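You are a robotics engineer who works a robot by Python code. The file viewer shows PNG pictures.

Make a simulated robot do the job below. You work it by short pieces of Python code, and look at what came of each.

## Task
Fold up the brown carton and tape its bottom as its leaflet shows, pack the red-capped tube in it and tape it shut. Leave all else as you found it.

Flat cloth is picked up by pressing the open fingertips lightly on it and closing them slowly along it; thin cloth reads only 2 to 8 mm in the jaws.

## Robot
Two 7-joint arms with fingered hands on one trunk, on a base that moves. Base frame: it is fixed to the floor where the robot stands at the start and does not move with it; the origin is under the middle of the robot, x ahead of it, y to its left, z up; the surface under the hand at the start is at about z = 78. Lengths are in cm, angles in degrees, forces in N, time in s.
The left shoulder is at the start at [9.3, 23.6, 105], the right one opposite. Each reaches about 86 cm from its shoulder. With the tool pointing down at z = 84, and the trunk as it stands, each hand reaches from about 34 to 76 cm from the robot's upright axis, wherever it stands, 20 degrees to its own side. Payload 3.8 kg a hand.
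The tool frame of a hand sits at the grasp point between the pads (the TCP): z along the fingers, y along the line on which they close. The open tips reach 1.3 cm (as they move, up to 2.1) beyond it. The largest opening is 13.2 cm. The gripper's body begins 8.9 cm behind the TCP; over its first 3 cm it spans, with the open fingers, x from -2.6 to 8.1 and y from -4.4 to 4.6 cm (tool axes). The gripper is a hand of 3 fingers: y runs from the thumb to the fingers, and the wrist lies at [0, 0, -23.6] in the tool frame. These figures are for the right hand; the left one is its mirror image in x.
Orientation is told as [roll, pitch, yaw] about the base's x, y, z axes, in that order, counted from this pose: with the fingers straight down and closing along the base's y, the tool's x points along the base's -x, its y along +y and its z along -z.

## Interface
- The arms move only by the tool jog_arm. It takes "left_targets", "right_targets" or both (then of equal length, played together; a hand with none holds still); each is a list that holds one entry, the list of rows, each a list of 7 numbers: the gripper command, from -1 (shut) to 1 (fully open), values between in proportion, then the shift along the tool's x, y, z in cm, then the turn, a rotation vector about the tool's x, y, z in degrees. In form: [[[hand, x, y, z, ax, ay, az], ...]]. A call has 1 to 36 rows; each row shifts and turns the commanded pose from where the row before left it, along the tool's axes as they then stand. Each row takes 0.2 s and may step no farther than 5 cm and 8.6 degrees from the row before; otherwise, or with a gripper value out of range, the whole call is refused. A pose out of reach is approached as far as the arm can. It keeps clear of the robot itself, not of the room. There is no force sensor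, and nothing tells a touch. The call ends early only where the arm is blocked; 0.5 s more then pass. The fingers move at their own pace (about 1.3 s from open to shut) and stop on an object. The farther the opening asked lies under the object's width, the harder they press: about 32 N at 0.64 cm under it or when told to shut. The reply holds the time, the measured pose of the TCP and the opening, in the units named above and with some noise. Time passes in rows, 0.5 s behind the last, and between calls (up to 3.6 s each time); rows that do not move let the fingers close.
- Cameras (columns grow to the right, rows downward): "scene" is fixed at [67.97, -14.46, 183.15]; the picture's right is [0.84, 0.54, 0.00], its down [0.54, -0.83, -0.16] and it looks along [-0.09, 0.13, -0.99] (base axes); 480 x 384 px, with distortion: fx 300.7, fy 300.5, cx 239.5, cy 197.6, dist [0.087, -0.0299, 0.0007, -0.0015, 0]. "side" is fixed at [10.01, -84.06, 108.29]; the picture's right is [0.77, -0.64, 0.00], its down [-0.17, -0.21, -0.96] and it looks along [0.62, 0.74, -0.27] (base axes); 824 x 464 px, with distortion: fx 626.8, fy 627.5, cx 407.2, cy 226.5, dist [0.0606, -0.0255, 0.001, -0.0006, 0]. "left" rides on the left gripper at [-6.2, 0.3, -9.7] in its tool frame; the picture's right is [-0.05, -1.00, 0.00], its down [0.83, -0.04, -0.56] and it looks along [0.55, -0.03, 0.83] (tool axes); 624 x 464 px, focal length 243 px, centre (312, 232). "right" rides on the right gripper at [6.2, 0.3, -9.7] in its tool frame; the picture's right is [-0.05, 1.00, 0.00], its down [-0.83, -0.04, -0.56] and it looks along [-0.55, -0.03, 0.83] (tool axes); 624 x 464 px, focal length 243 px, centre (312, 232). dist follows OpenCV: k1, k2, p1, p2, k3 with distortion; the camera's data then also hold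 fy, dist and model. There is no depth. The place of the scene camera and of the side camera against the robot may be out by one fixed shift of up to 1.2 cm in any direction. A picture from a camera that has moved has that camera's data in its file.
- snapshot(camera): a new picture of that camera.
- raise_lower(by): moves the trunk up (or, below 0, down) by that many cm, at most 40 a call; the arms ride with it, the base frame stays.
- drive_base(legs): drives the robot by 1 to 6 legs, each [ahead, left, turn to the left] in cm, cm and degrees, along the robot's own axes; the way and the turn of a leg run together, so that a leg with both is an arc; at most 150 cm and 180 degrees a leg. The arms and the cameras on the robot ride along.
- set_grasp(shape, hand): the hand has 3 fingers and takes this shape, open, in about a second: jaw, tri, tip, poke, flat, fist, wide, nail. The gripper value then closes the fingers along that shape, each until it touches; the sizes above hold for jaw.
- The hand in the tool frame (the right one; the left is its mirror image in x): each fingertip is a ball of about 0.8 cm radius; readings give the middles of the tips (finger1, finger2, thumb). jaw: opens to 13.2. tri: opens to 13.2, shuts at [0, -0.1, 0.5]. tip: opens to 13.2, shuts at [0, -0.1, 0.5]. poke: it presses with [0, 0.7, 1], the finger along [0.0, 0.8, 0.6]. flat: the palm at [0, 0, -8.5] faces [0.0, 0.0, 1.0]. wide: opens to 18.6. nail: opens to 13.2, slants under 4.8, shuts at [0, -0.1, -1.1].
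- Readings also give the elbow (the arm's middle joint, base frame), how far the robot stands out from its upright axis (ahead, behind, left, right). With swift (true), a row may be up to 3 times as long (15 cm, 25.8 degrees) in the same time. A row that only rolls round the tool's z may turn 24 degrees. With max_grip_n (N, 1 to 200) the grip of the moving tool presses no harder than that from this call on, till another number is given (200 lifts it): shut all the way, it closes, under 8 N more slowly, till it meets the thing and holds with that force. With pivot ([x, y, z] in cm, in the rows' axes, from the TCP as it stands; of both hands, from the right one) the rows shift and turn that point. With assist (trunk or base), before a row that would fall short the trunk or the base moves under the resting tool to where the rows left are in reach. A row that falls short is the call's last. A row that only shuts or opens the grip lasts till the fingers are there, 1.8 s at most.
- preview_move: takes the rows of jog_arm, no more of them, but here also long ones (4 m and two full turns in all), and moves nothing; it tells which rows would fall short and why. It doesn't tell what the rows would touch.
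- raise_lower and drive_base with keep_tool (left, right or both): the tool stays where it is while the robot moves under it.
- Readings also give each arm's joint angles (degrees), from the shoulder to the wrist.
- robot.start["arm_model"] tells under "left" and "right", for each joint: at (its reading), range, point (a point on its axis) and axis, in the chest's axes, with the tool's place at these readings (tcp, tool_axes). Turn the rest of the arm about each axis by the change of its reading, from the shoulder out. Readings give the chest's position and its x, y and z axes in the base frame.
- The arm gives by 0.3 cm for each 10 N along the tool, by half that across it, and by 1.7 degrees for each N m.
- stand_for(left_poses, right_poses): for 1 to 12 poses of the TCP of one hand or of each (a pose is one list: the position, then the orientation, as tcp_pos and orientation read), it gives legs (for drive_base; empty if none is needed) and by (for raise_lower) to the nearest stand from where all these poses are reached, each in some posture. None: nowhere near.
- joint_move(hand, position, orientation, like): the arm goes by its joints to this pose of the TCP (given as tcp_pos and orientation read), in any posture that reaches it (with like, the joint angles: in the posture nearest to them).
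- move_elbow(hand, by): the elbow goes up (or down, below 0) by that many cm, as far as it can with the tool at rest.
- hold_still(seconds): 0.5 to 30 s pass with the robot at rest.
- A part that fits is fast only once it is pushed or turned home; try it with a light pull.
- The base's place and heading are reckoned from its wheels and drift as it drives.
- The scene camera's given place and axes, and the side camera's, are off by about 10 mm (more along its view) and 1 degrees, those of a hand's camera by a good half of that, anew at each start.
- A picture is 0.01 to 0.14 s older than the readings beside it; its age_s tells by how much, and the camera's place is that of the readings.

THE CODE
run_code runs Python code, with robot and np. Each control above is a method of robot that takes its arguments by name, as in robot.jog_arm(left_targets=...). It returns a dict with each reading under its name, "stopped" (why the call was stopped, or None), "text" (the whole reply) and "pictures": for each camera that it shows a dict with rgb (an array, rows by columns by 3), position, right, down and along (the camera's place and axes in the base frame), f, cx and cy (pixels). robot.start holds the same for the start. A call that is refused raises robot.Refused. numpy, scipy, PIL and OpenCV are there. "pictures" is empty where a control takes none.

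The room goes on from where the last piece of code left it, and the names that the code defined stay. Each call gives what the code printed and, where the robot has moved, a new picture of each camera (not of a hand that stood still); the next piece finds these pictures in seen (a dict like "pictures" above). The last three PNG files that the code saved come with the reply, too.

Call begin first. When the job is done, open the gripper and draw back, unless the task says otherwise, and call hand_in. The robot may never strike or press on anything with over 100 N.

Request:
begin()

```text
The code runs in /workdir/runs/start0.
t: 0.0
left_tcp_pos: [48.48, 29.48, 97.2]
left_orientation: [0.0, 0.0, 0.0]
left_width: 13.21
left_shape: jaw
left_fingertips: [[-1.19, 7.48, 0.43], [1.24, 7.42, 0.53], [0.03, -7.5, 0.4]]
left_joint angles: [100.1, 80.7, -40.6, 104.3, -78.5, 112.8, -38.9]
left_elbow: [29.19, 48.75, 108.84]
right_tcp_pos: [42.89, -9.6, 100.3]
right_orientation: [0.0, 0.0, 0.1]
right_width: 13.19
right_shape: jaw
right_fingertips: [[1.19, 7.4, 0.51], [-1.23, 7.4, 0.46], [0.0, -7.49, 0.43]]
right_joint angles: [117.0, 53.9, -46.6, 109.5, 107.2, -115.1, -2.8]
right_elbow: [38.62, -35.94, 110.36]
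trunk travel left (down, up): [-35.0, 13.2]
robot x, y, heading: [-0.33, 0.19, 0.1]
stands out: [57.2, 28.0, 56.2, 43.1]
chest position: [4.77, -0.03, 104.98]
chest axes: [[0.874, 0.0, -0.4859], [0.0, 1.0, 0.0], [0.4859, 0.0, 0.874]]
at 0 s; pictures: scene, right, left, side
```

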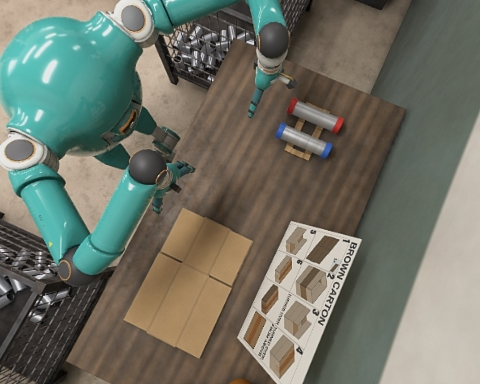

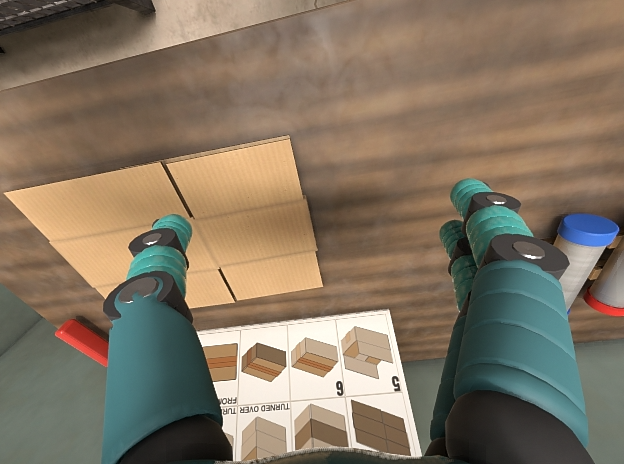

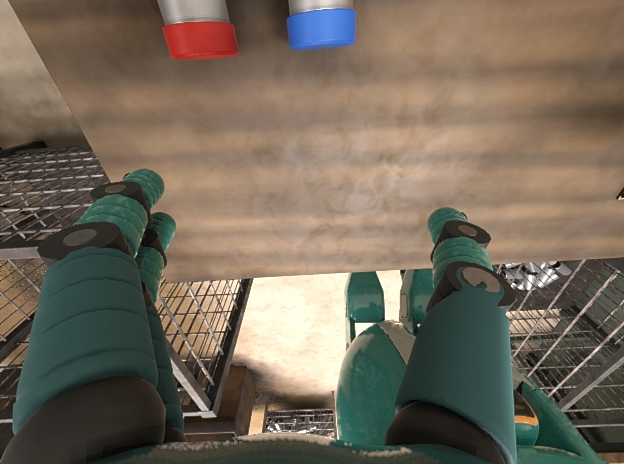

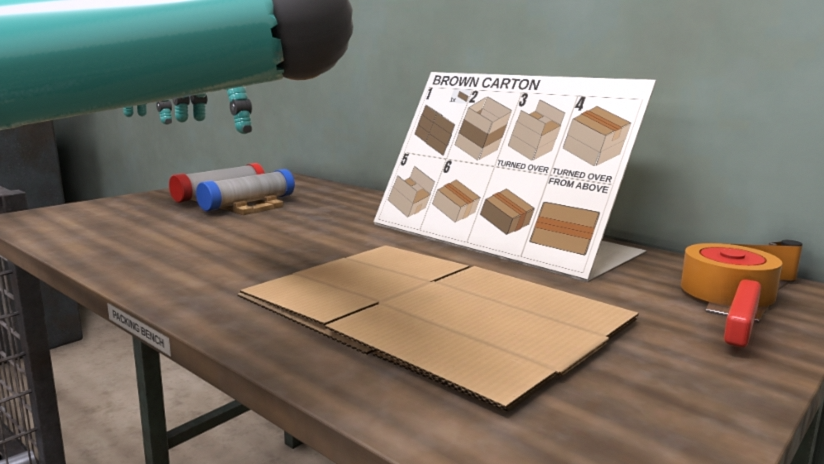

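```python
import numpy as np, cv2
from PIL import Image
st=robot.start
print(st.keys())
P=st['pictures']
for k,v in P.items():
    print(k,{kk:(vv if kk!='rgb' else vv.shape) for kk,vv in v.items()})
def crop(img,x0,y0,x1,y1,s,name):
    im=Image.fromarray(np.asarray(img).astype(np.uint8)).crop((x0,y0,x1,y1)).resize((int((x1-x0)*s),int((y1-y0)*s)),Image.LANCZOS); im.save(name)
crop(P['side']['rgb'],360,60,670,290,4.5,'a.png')
crop(P['side']['rgb'],660,220,824,360,6,'b.png')
crop(P['scene']['rgb'],0,0,480,384,3,'c.png')
print(st['arm_model'])
print(st['text'])
```

```text
dict_keys(['stopped', 'text', 't', 'left_tcp_pos', 'left_orientation', 'left_width', 'left_shape', 'left_fingertips', 'left_joint angles', 'left_elbow', 'right_tcp_pos', 'right_orientation', 'right_width', 'right_shape', 'right_fingertips', 'right_joint angles', 'right_elbow', 'trunk travel left (down, up)', 'robot x, y, heading', 'stands out', 'chest position', 'chest axes', 'pictures', 'arm_model'])
scene {'position': array([ 67.97, -14.46, 183.15]), 'right': array([0.8397, 0.5431, 0.    ]), 'down': array([ 0.5362, -0.829 , -0.1587]), 'along': array([-0.0862,  0.1333, -0.9873]), 'f': 300.7, 'cx': 239.5, 'cy': 197.6, 'fy': 300.5, 'dist': array([ 0.087 , -0.0299,  0.0007, -0.0015,  0.    ]), 'model': 'radial', 'age_s': 0.044, 'rgb': (384, 480, 3)}
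right {'position': array([ 36.58,  -9.16, 110.11]), 'right': array([5.240e-02, 9.986e-01, 5.000e-04]), 'down': array([ 0.8303, -0.0438,  0.5555]), 'along': array([ 0.5548, -0.0286, -0.8315]), 'f': 243.0, 'cx': 312.0, 'cy': 232.0, 'age_s': 0.022, 'rgb': (464, 624, 3)}
left {'position': array([ 54.64,  29.97, 107.08]), 'right': array([ 5.210e-02, -9.986e-01,  8.000e-04]), 'down': array([-0.8306, -0.0429,  0.5552]), 'along': array([-0.5544, -0.0295, -0.8317]), 'f': 243.0, 'cx': 312.0, 'cy': 232.0, 'age_s': 0.046, 'rgb': (464, 624, 3)}
side {'position': array([ 10.01, -84.06, 108.29]), 'right': array([ 0.7654, -0.6435,  0.    ]), 'down': array([-0.1745, -0.2075, -0.9625]), 'along': array([ 0.6194,  0.7368, -0.2711]), 'f': 626.8, 'cx': 407.2, 'cy': 226.5, 'fy': 627.5, 'dist': array([ 0.0606, -0.0255,  0.001 , -0.0006,  0.    ]), 'model': 'radial', 'age_s': 0.046, 'rgb': (464, 824, 3)}
{'left': {'at': [100.1, 80.72, -40.59, 104.27, -78.46, 112.78, -38.94], 'range': [[-66.0, 170.0], [-23.0, 147.0], [-147.0, 147.0], [2.0, 144.0], [-164.0, 164.0], [-115.0, 115.0], [-172.0, 172.0]], 'point': [[2.0, 17.39, 0.0], [4.01, 23.58, 2.29], [8.25, 31.63, 5.57], [19.46, 48.85, 15.37], [24.07, 44.02, 22.78], [30.52, 29.51, 35.33], [33.19, 29.51, 30.52]], 'axis': [[0.0, -0.9553, -0.2955], [-0.1753, -0.2909, 0.9405], [-0.4388, -0.8321, -0.3392], [0.7833, -0.1692, -0.5982], [-0.3186, 0.7169, -0.6201], [0.6797, 0.6288, 0.3777], [-0.4858, 0.0001, 0.8741]], 'slides': [False, False, False, False, False, False, False], 'tcp': [42.0, 29.51, 14.67], 'tool_axes': [[-0.8741, -0.0002, -0.4858], [-0.0002, 1.0, -0.0002], [0.4858, -0.0001, -0.8741]]}, 'right': {'at': [116.98, 53.88, -46.57, 109.51, 107.19, -115.09, -2.75], 'range': [[-66.0, 170.0], [-23.0, 147.0], [-147.0, 147.0], [2.0, 144.0], [-164.0, 164.0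], [-115.0, 115.0], [-172.0, 172.0]], 'point': [[2.0, -17.39, 0.0], [3.82, -23.42, 2.83], [10.73, -27.9, 7.9], [27.08, -36.0, 21.51], [27.55, -27.89, 27.29], [24.14, -9.58, 35.22], [26.82, -9.58, 30.41]], 'axis': [[0.0, -0.9553, 0.2955], [0.4536, -0.2634, -0.8514], [0.7146, -0.4633, 0.5241], [-0.6955, -0.3904, 0.6032], [-0.1681, 0.9046, 0.3917], [0.8729, -0.048, 0.4855], [0.486, 0.0, -0.8739]], 'slides': [False, False, False, False, False, False, False], 'tcp': [35.63, -9.58, 14.56], 'tool_axes': [[-0.8739, 0.0, -0.486], [0.0, 1.0, 0.0], [0.486, 0.0, -0.8739]]}}
t: 0.0
left_tcp_pos: [48.48, 29.48, 97.2]
left_orientation: [0.0, 0.0, 0.0]
left_width: 13.21
left_shape: jaw
left_fingertips: [[-1.19, 7.48, 0.43], [1.24, 7.42, 0.53], [0.03, -7.5, 0.4]]
left_joint angles: [100.1, 80.7, -40.6, 104.3, -78.5, 112.8, -38.9]
left_elbow: [29.19, 48.75, 108.84]
right_tcp_pos: [42.89, -9.6, 100.3]
right_orientation: [0.0, 0.0, 0.1]
right_width: 13.19
right_shape: jaw
right_fingertips: [[1.19, 7.4, 0.51], [-1.23, 7.4, 0.46], [0.0, -7.49, 0.43]]
right_joint angles: [117.0, 53.9, -46.6, 109.5, 107.2, -115.1, -2.8]
right_elbow: [38.62, -35.94, 110.36]
trunk travel left (down, up): [-35.0, 13.2]
robot x, y, heading: [-0.33, 0.19, 0.1]
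stands out: [57.2, 28.0, 56.2, 43.1]
chest position: [4.77, -0.03, 104.98]
chest axes: [[0.874, 0.0, -0.4859], [0.0, 1.0, 0.0], [0.4859, 0.0, 0.874]]
at 0 s; pictures: a.png, b.png, c.png
```

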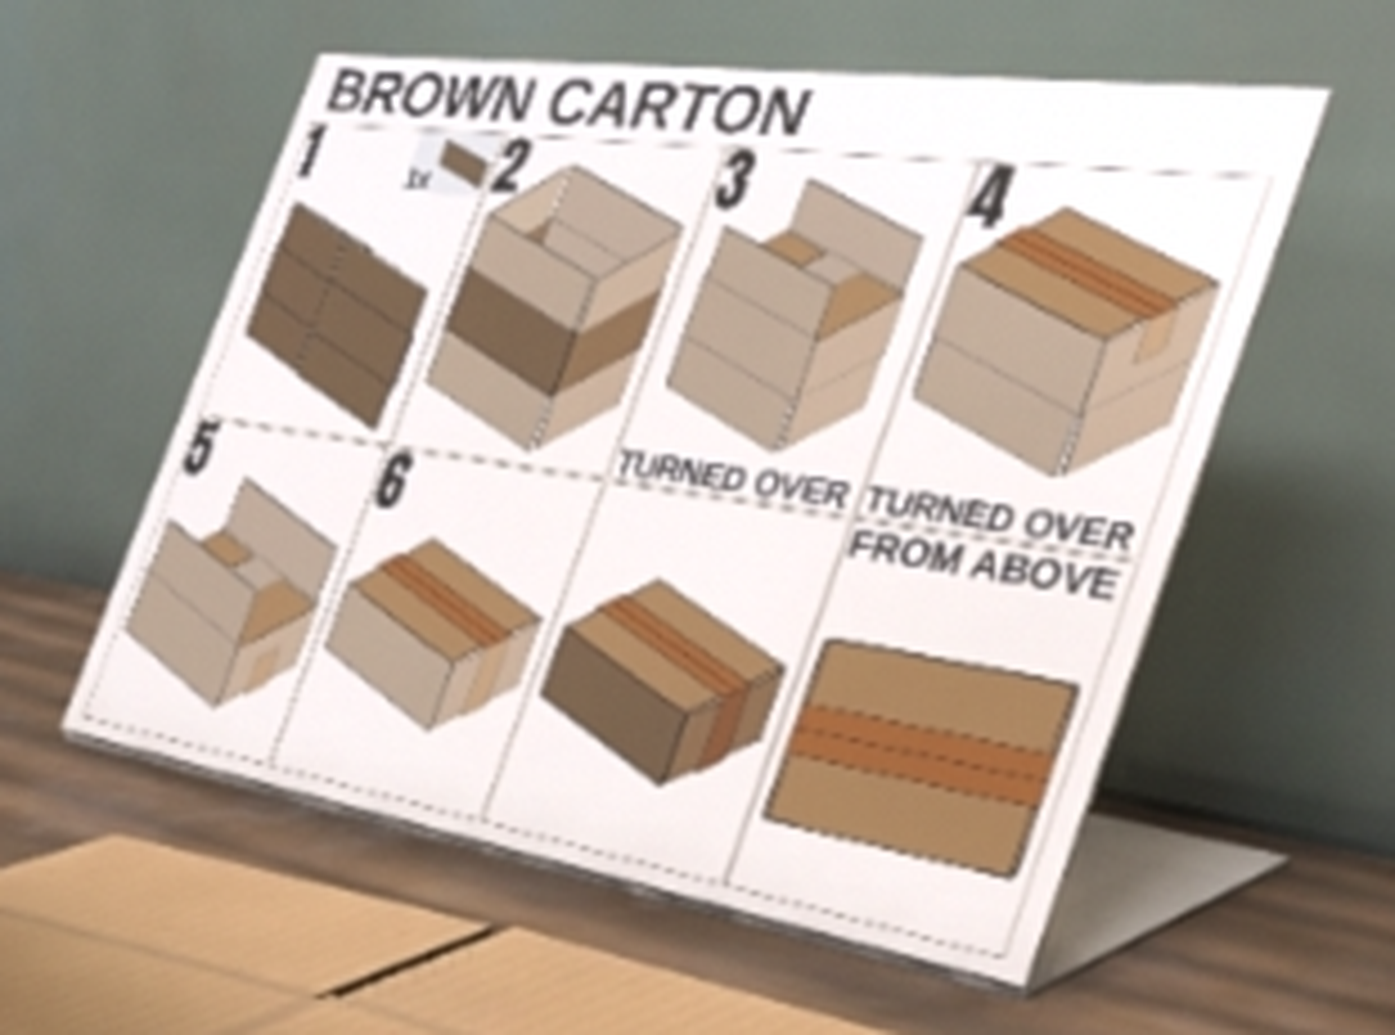

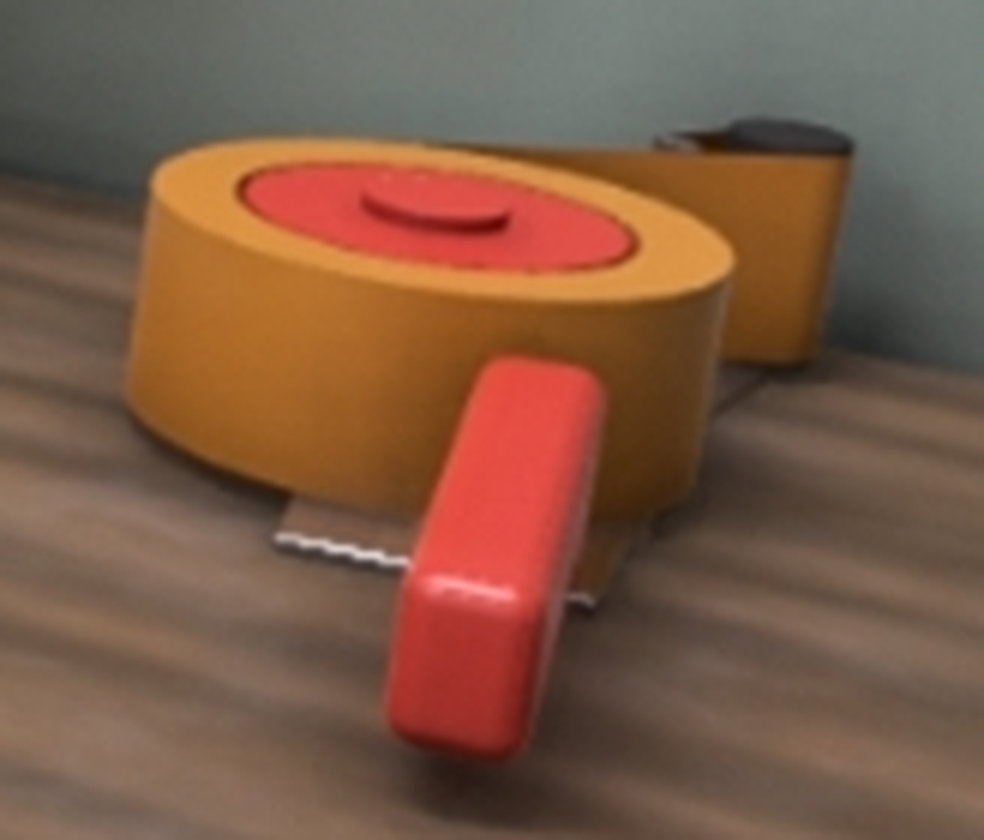

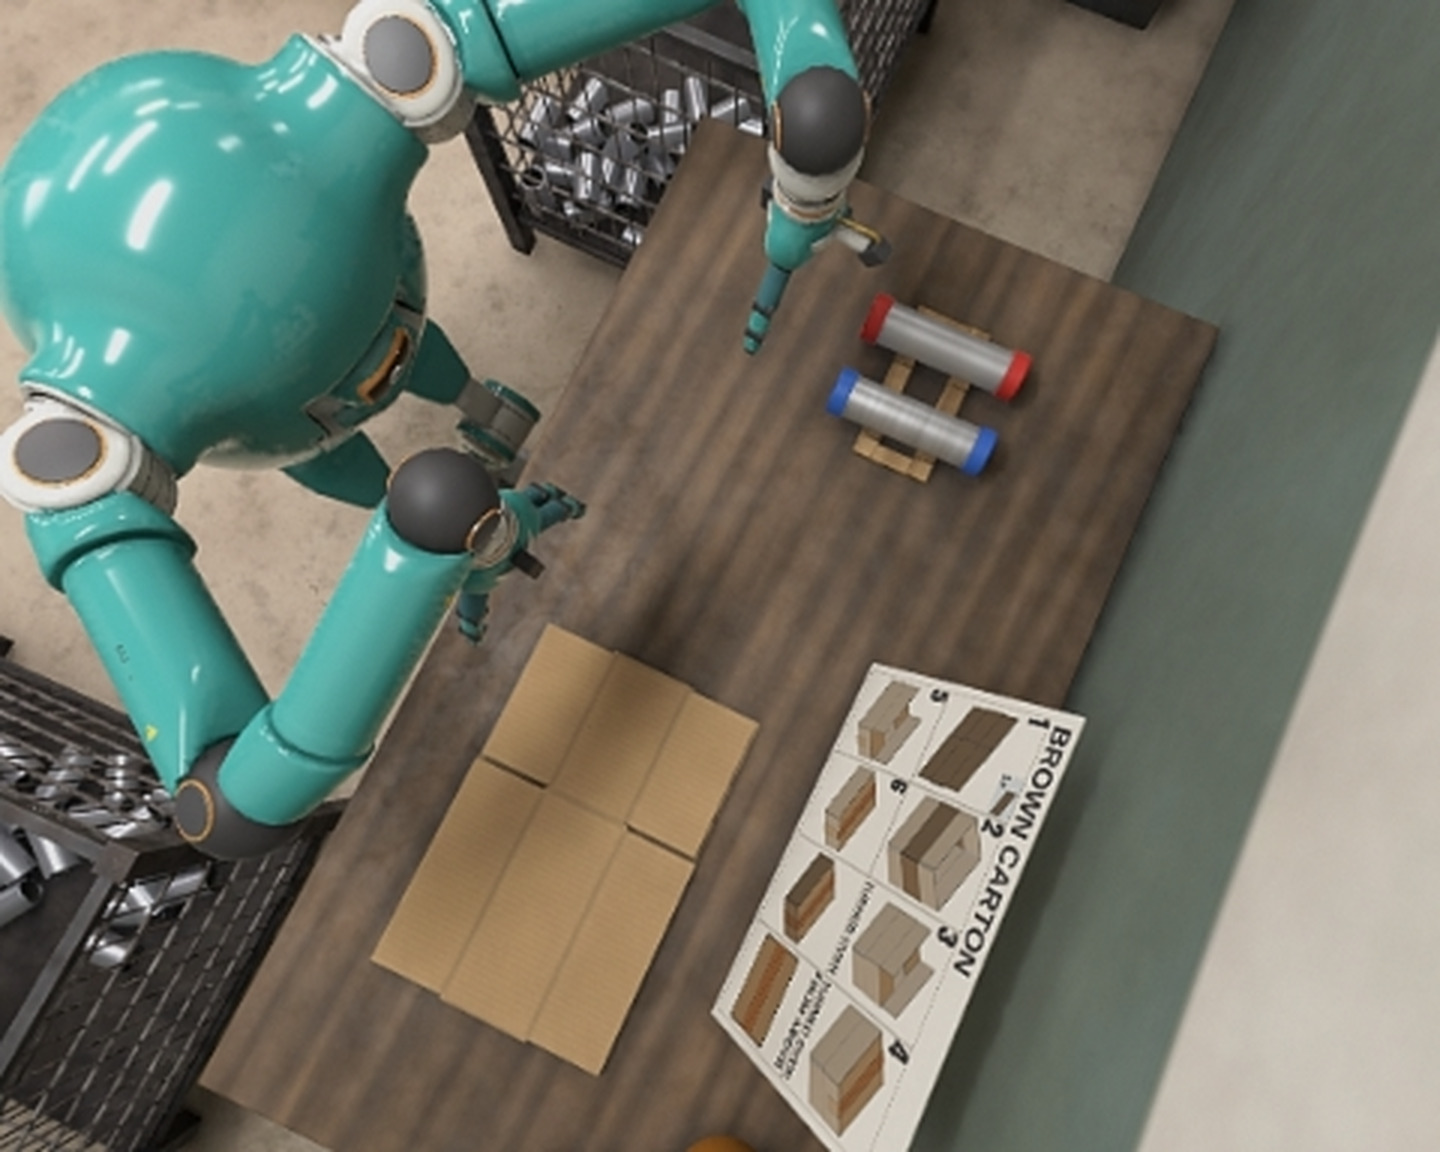

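```python
from scipy.spatial.transform import Rotation as Rot
import time
np.set_printoptions(precision=2,suppress=True,linewidth=150)
def Kd(c):
    K=np.array([[c['f'],0,c['cx']],[0,c.get('fy',c['f']),c['cy']],[0,0,1.]])
    d=np.array(c.get('dist',np.zeros(5)),float)
    return K,d
def Rc(c): return np.array([c['right'],c['down'],c['along']],float)
def ray(c,u,v):
    K,d=Kd(c)
    p=cv2.undistortPoints(np.array([[[u,v]]],float),K,d)[0,0]
    r=Rc(c).T@np.array([p[0],p[1],1.]); return np.array(c['position'],float),r/np.linalg.norm(r)
def onz(c,u,v,z):
    o,r=ray(c,u,v); return o+r*(z-o[2])/r[2]
def onplane(c,u,v,p,n):
    o,r=ray(c,u,v); n=np.array(n,float); return o+r*np.dot(np.array(p)-o,n)/np.dot(r,n)
def proj(c,p):
    K,d=Kd(c); p=np.atleast_2d(np.array(p,float))
    q=(p-np.array(c['position']))@Rc(c).T
    uv,_=cv2.projectPoints(q.reshape(-1,1,3),np.zeros(3),np.zeros(3),K,d)
    return uv.reshape(-1,2)
def tri(*obs):
    A=np.zeros((3,3));b=np.zeros(3);rs=[]
    for c,u,v in obs:
        o,r=ray(c,u,v);M=np.eye(3)-np.outer(r,r);A+=M;b+=M@o;rs.append((o,M))
    p=np.linalg.solve(A,b)
    return p,[round(float(np.linalg.norm(M@(p-o))),2) for o,M in rs]
S=P['scene'];D=P['side'];R0c=P['right']
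# corners
pts={'NL':((550/3,624/3),(239,292),(289,136)),'FL':((759/3,723/3),(385,245),(323,287)),'FR':((599/3,1075/3),(637,313),None),'NR':((372/3,959/3),(505,405),(4,193))}
for k,(a,b,c) in pts.items():
    print(k,tri((S,*a),(D,*b)), onz(S,*a,79),onz(D,*b,79), onz(R0c,*c,79) if c else None)
for n,a in dict(t1=(706,118),t2=(1218,327),t3=(200,1083),red1=(875,318),red2=(1018,377),leaf1=(873,664),leaf2=(712,1014)).items():
    print(n,onz(S,a[0]/3,a[1]/3,78 if n[0]!='r' else 82))
for n,a in dict(handle=(737,345),roll=(730,310),roller=(790,280)).items(): print(n,onz(D,*a,78))
crop(R0c['rgb'],0,100,360,400,4,'a.png')
crop(D['rgb'],220,230,660,430,3.5,'b.png')
crop(D['rgb'],150,140,320,230,7,'c.png')
```

```text
NL (array([ 43.07, -13.44,  78.22]), [1.35, 1.35]) [ 44.48 -14.07  79.  ] [ 41.36 -14.02  79.  ] [ 43.15 -12.29  79.  ]
FL (array([69.83, -9.62, 78.35]), [1.43, 1.43]) [ 70.93 -10.52  79.  ] [ 67.44 -10.37  79.  ] [69.42 -8.87 79.  ]
FR (array([ 75.68, -49.59,  78.67]), [1.1, 1.1]) [ 76.29 -50.44  79.  ] [ 73.6  -49.54  79.  ] None
NR (array([ 48.5 , -53.21,  78.74]), [1.14, 1.14]) [ 49.31 -53.97  79.  ] [ 47.16 -52.87  79.  ] [ 48.57 -52.63  79.  ]
t1 [24.52 49.9  78.  ]
t2 [91.77 59.79 78.  ]
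t3 [ 41.54 -73.2   78.  ]
red1 [56.8  36.93 82.  ]
red2 [74.63 39.62 82.  ]
leaf1 [78.43  2.45 78.  ]
leaf2 [ 83.27 -39.34  78.  ]
handle [ 76.25 -59.49  78.  ]
roll [ 85.16 -54.86  78.  ]
roller [101.75 -55.32  78.  ]
at 0 s; pictures: a.png, b.png, c.png
```

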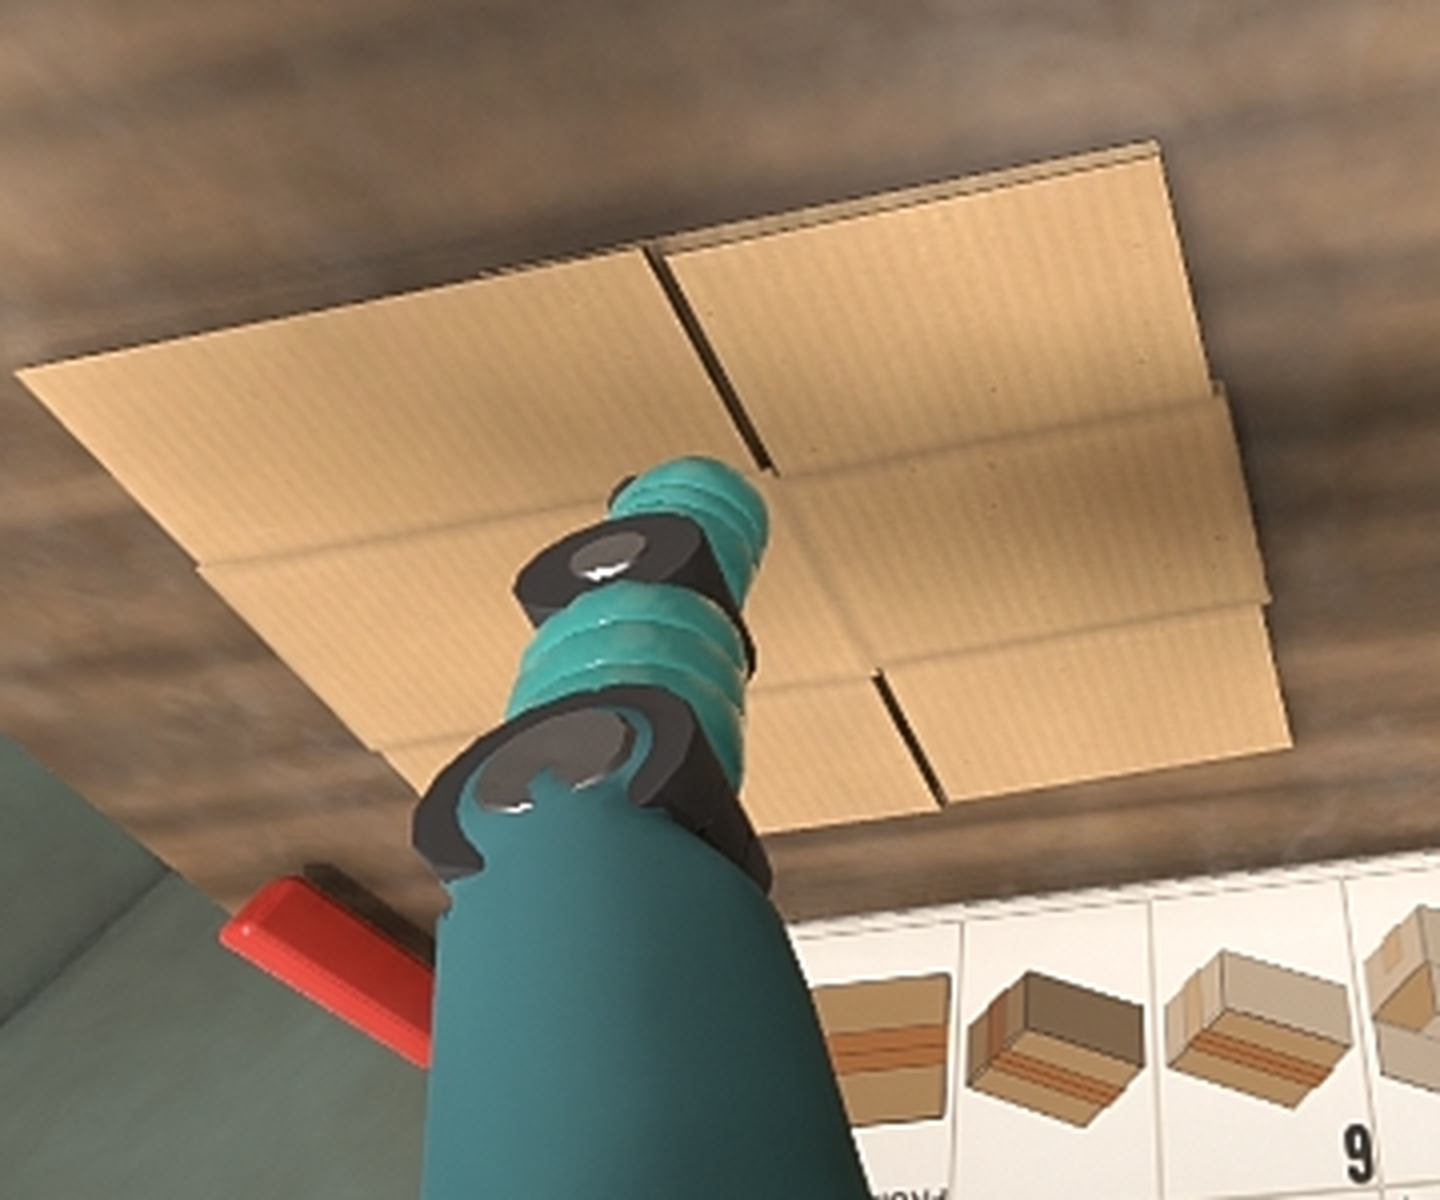

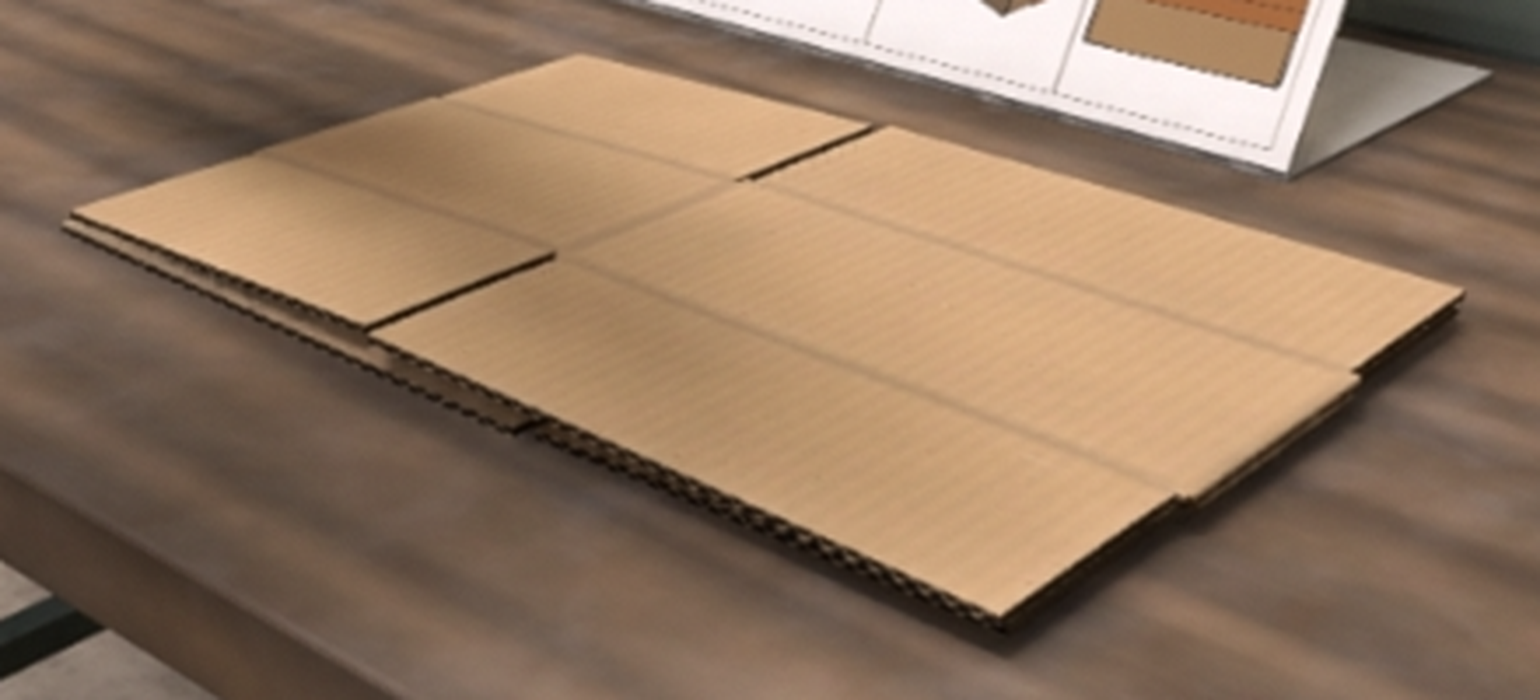

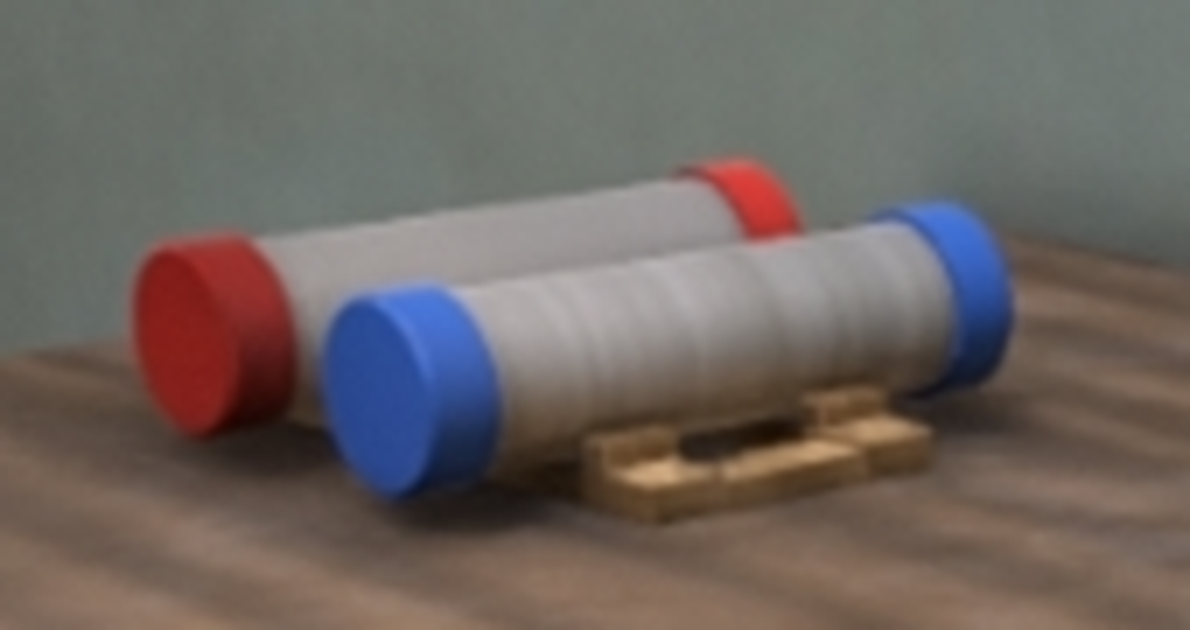

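```python
R0=np.diag([-1.,1,-1])
def ori2R(o): return Rot.from_euler('xyz',o,degrees=True).as_matrix()@R0
def R2ori(R): return Rot.from_matrix(R@R0.T).as_euler('xyz',degrees=True)
def unit(v): v=np.array(v,float); return v/np.linalg.norm(v)
def Rzy(z,y):
    z=unit(z); y=np.array(y,float); y=unit(y-z*np.dot(y,z)); return np.column_stack([np.cross(y,z),y,z])
def rotv(ax,deg): return Rot.from_rotvec(unit(ax)*np.radians(deg)).as_matrix()
last=dict(st)
cmd={h:[np.array(st[h+'_tcp_pos'],float),ori2R(st[h+'_orientation'])] for h in('left','right')}
grip={'left':1.,'right':1.}
def upd(r):
    global last
    for k,v in r.items():
        if k!='pictures': last[k]=v
    return r
def meas(h): return np.array(last[h+'_tcp_pos'],float),ori2R(last[h+'_orientation'])
def sync(h=None):
    for hh in ([h] if h else ['left','right']): cmd[hh]=list(meas(hh))
def show(hs=('left','right')):
    for h in hs:
        p,R=meas(h)
        print(h,p,np.array(last[h+'_orientation']),'w',last[h+'_width'],'err',p-cmd[h][0],round(np.degrees(Rot.from_matrix(R@cmd[h][1].T).magnitude()),1),'J',last[h+'_joint angles'],'elb',last[h+'_elbow'])
    print('t',last['t'],'stopped',last['stopped'],'base',last['robot x, y, heading'],'chest',last['chest position'])
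def nsteps(p0,R0_,p1,R1,v,w):
    return max(1,int(np.ceil(max(np.linalg.norm(p1-p0)/v,np.degrees(Rot.from_matrix(R0_.T@R1).magnitude())/w)-1e-6)))
def interp(p0,Ra,p1,Rb,n):
    rv=Rot.from_matrix(Ra.T@Rb).as_rotvec()
    return [(p0+(p1-p0)*(i/n),Ra@Rot.from_rotvec(rv*i/n).as_matrix()) for i in range(1,n+1)]
def torows(p,R,poses,gs):
    rows=[]
    for (p1,R1),g in zip(poses,gs):
        rows.append([float(g)]+[float(x) for x in R.T@(p1-p)]+[float(x) for x in Rot.from_matrix(R.T@R1).as_rotvec(degrees=True)])
        p,R=p1,R1
    return rows
def dense(h,wps,v=3,w=7,start=None):
    p,R=start or cmd[h]; out=[]
    for p1,R1 in wps:
        p1=p if p1 is None else np.array(p1,float); R1=R if R1 is None else R1
        out+=interp(p,R,p1,R1,nsteps(p,R,p1,R1,v,w)); p,R=p1,R1
    return out
def play(paths,gs=None,**kw):
    # paths: {hand:[(p,R),...]} dense
    n=max(len(x) for x in paths.values()); gs=gs or {}
    for h in paths: paths[h]=list(paths[h])+[paths[h][-1]]*(n-len(paths[h]))
    G={h:(list(gs[h]) if hasattr(gs.get(h),'__len__') else [gs.get(h,grip[h])]*n) for h in paths}
    for i in range(0,n,36):
        a={h+'_targets':[torows(*cmd[h],paths[h][i:i+36],G[h][i:i+36])] for h in paths}
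        r=upd(robot.jog_arm(**a,**kw))
        for h in paths:
            cmd[h]=list(paths[h][i:i+36][-1]); grip[h]=G[h][i:i+36][-1]
        if r['stopped']:
            print('STOPPED:',r['stopped']); print(r['text'][:600])
            for h in paths: sync(h)
            return False
    return True
def mv(h,p=None,R=None,g=None,v=3,w=7,**kw):
    return play({h:dense(h,[(p,R)],v,w)},{h:grip[h] if g is None else g},**kw)
def path(h,wps,g=None,v=3,w=7,**kw):
    return play({h:dense(h,wps,v,w)},{h:grip[h] if g is None else g},**kw)
def rel(h,d,**kw): return mv(h,cmd[h][0]+np.array(d,float),None,**kw)
def gr(h,g,**kw): return play({h:[tuple(cmd[h])]},{h:g},**kw)
def prev(h,wps,v=5,w=8.5):
    ps=dense(h,wps,v,w)
    if len(ps)>36:
        ps=[];p,R=cmd[h]
        for p1,R1 in wps:
            p=p if p1 is None else np.array(p1,float);R=R if R1 is None else R1; ps.append((p,R))
    r=robot.preview_move(**{h+'_targets':[torows(*cmd[h],ps,[grip[h]]*len(ps))]}); print(r['text']); return r
def snap(c): 
    r=robot.snapshot(camera=c); return r['pictures'][c]
r=prev('right',[([60,-45,105],ori2R([0,-15,-20]))])
print(r.keys())
print(robot.stand_for(right_poses=[[80,-59,82,0,0,0]])['text'])
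```

```text
every row is in reach
right fingertips at the last pose, as now bent (base frame): [[61.5, -37.7, 104.2], [63.7, -38.5, 104.9], [57.4, -52.1, 104.7]]
dict_keys(['stopped', 'text', 'every row is in reach', 'right fingertips at the last pose, as now bent (base frame)', 'pictures'])
legs: [[22.5, -22.5, 0.0]]
by: 0.0
at 0 s; pictures: scene, side
```

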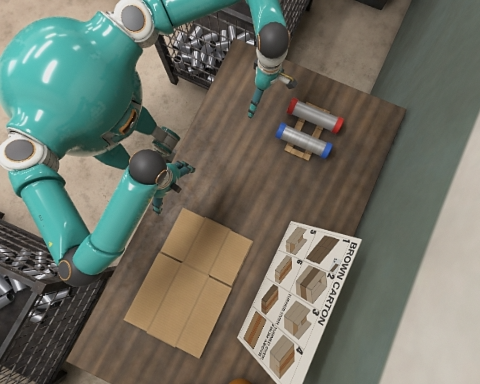

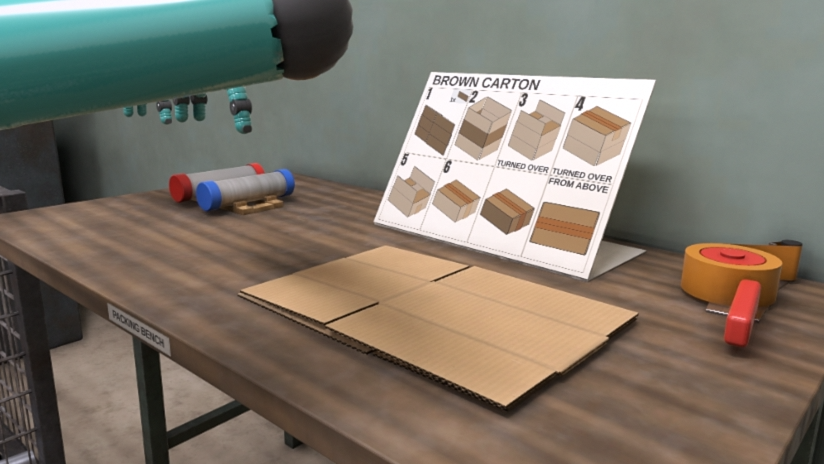

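```python
wp=[([55,-35,104],ori2R([0,-15,-10])),([68,-56,101],ori2R([0,-25,-10]))]
prev('right',wp)
path('right',wp); show()
```

```text
every row is in reach
right fingertips at the last pose, as now bent (base frame): [[68.4, -48.6, 100.1], [70.5, -48.9, 101.1], [66.8, -63.4, 100.7]]
left [48.5  29.49 97.19] [0. 0. 0.] w 13.21 err [ 0.02  0.01 -0.01] 0.0 J [100.0, 80.7, -40.6, 104.3, -78.5, 112.7, -39.0] elb [29.07, 48.82, 108.87]
right [ 67.82 -55.95 101.08] [  0.3 -24.6  -9.8] w 13.19 err [-0.18  0.05  0.08] 0.6 J [116.7, 78.5, -63.2, 41.1, 85.7, -84.9, -90.4] elb [30.8, -46.44, 112.78]
t 4.2 stopped None base [-0.33, 0.19, 0.1] chest [4.74, -0.01, 104.96]
at 4 s; pictures: scene, right, side
```

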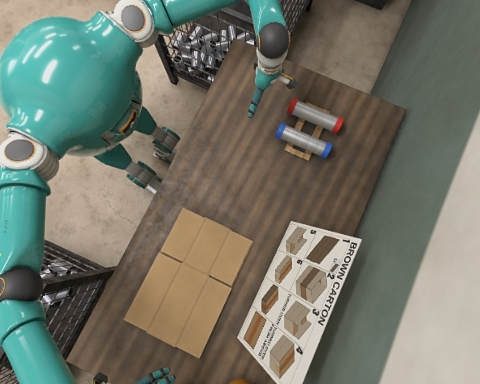

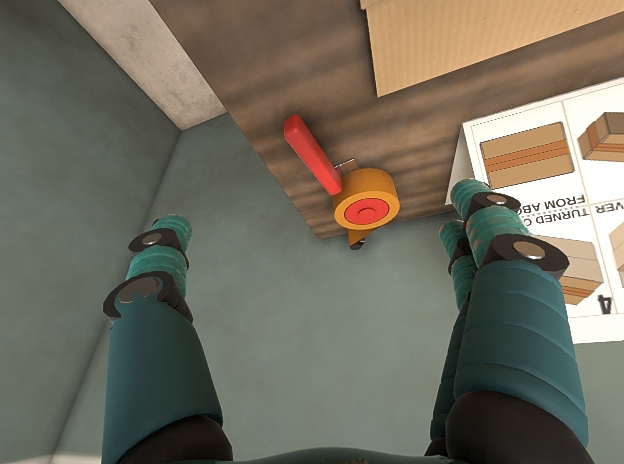

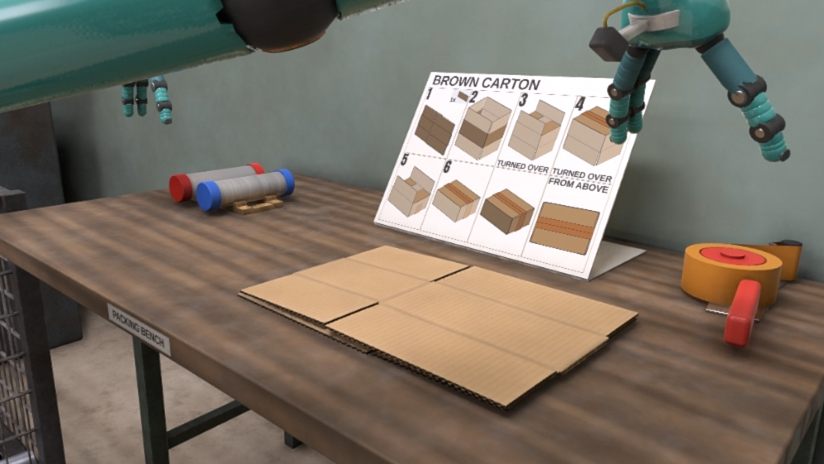

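```python
G1=seen['right']; S1=seen['scene']
crop(G1['rgb'],260,100,420,260,7,'a.png')
crop(S1['rgb'],0,100,220,384,4.5,'b.png')
for z in (0,20,60,70,78):
    print(z,'cage corner',onz(S1,117,268,z),onz(S1,46,241,z),'wheels',onz(S1,160,187,z),onz(S1,178,140,z),'leftcage',onz(S1,173,83,z),onz(S1,208,88,z))
```

```text
0 cage corner [ 14.57 -63.52   0.  ] [-28.95 -72.62   0.  ] wheels [  7.25 -10.76   0.  ] [-0.68 20.16  0.  ] leftcage [-24.88  50.02   0.  ] [-4.18 59.62  0.  ]
20 cage corner [ 20.4  -58.17  20.  ] [-18.36 -66.27  20.  ] wheels [ 13.88 -11.17  20.  ] [ 6.81 16.38 20.  ] leftcage [-14.74  42.98  20.  ] [ 3.7  51.53 20.  ]
60 cage corner [ 32.06 -47.45  60.  ] [  2.8  -53.57  60.  ] wheels [ 27.14 -11.97  60.  ] [21.81  8.82 60.  ] leftcage [ 5.54 28.9  60.  ] [19.46 35.35 60.  ]
70 cage corner [ 34.98 -44.77  70.  ] [  8.09 -50.39  70.  ] wheels [ 30.46 -12.18  70.  ] [25.56  6.93 70.  ] leftcage [10.61 25.38 70.  ] [23.39 31.31 70.  ]
78 cage corner [ 37.31 -42.63  78.  ] [ 12.33 -47.85  78.  ] wheels [ 33.11 -12.34  78.  ] [28.55  5.42 78.  ] leftcage [14.66 22.56 78.  ] [26.55 28.07 78.  ]
at 4 s; pictures: a.png, b.png
```

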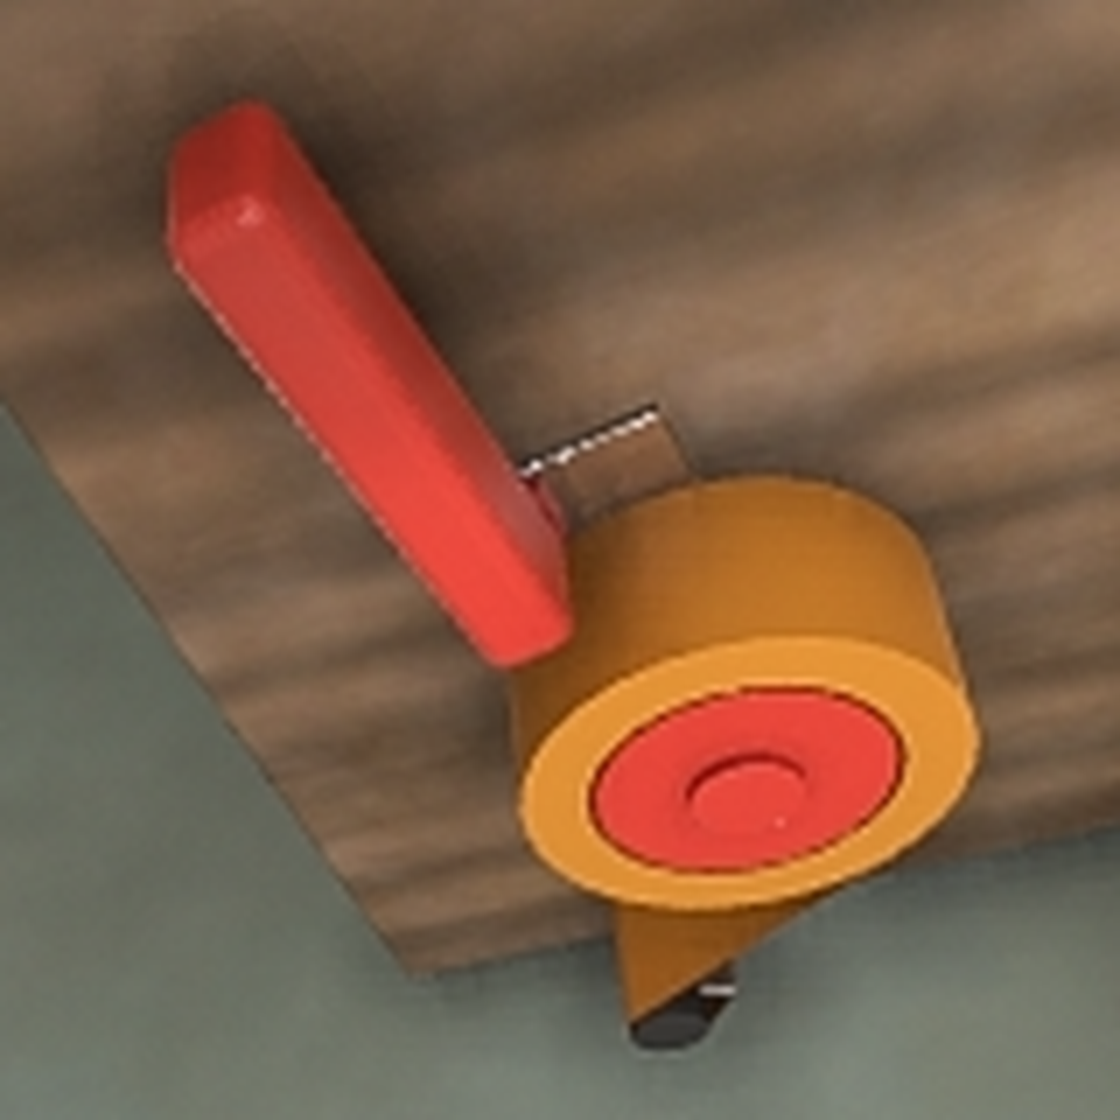

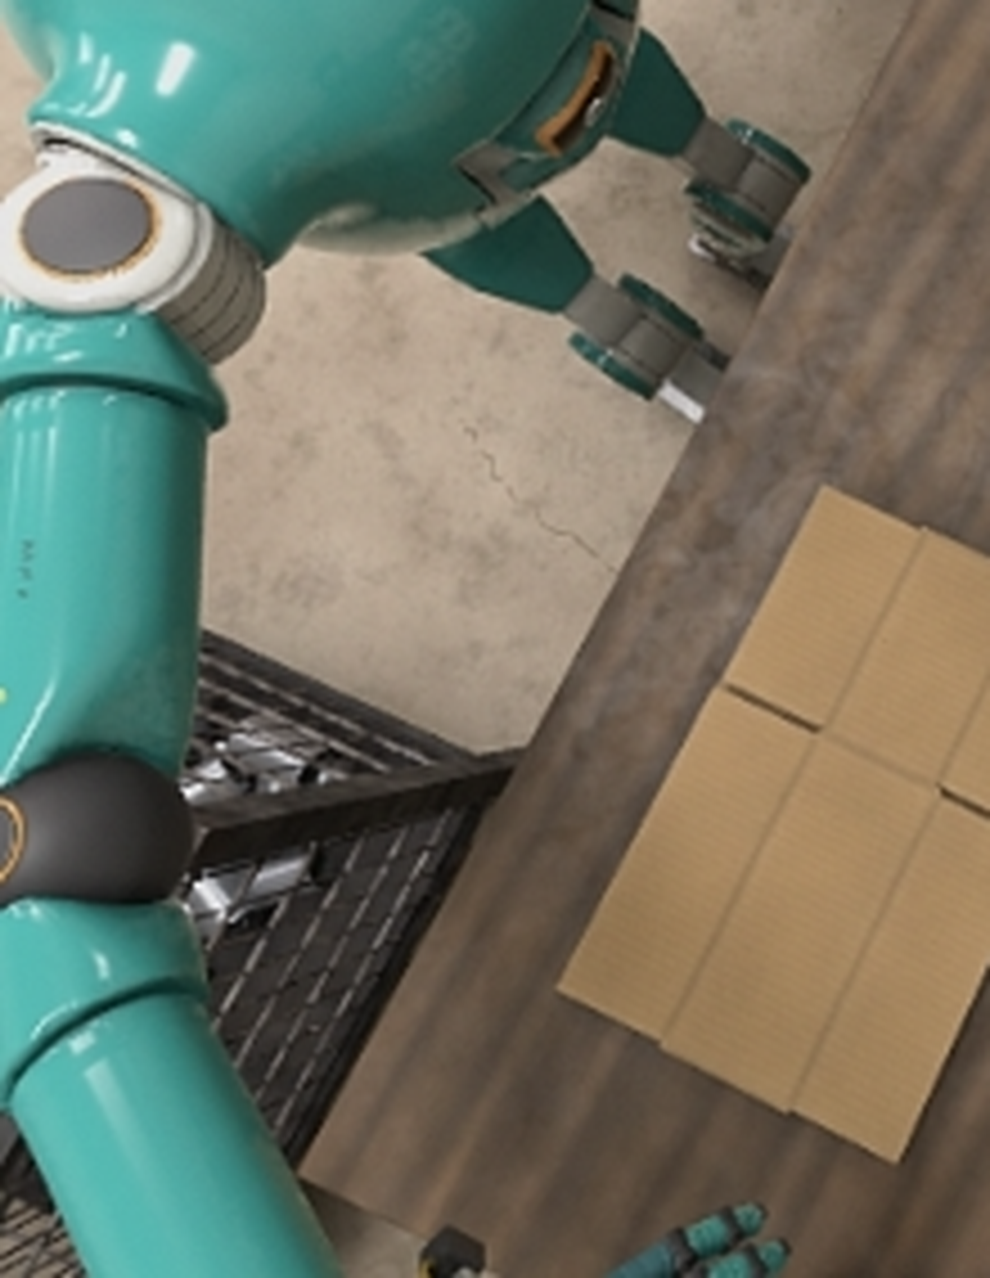

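```python
mv('right',[55,-42,102],ori2R([0,-10,0]))
r=upd(robot.drive_base(legs=[[12,-18,0],[0,0,8]])); print(r['text']); sync()
```

```text
t: 9.1
left_tcp_pos: [56.06, 18.11, 97.31]
left_orientation: [0.0, 0.0, 8.1]
left_width: 13.21
left_shape: jaw
left_fingertips: [[-1.19, 7.48, 0.43], [1.24, 7.42, 0.53], [0.03, -7.5, 0.4]]
left_joint angles: [100.4, 80.7, -40.5, 104.2, -78.3, 113.0, -38.9]
left_elbow: [34.13, 34.45, 108.65]
right_tcp_pos: [72.63, -51.89, 101.89]
right_orientation: [0.1, -10.1, 7.8]
right_width: 13.19
right_shape: jaw
right_fingertips: [[1.19, 7.4, 0.51], [-1.23, 7.4, 0.46], [0.0, -7.49, 0.43]]
right_joint angles: [117.5, 92.5, -62.9, 85.4, 98.7, -101.7, -67.0]
right_elbow: [43.5, -64.6, 113.82]
trunk travel left (down, up): [-34.8, 13.3]
robot x, y, heading: [12.44, -18.15, 7.9]
stands out: [57.2, 28.0, 56.2, 57.2]
chest position: [16.93, -17.3, 104.72]
chest axes: [[0.8639, 0.1234, -0.4882], [-0.1413, 0.99, 0.0002], [0.4834, 0.0688, 0.8727]]
at 9 s; pictures: scene, right, left, side
```

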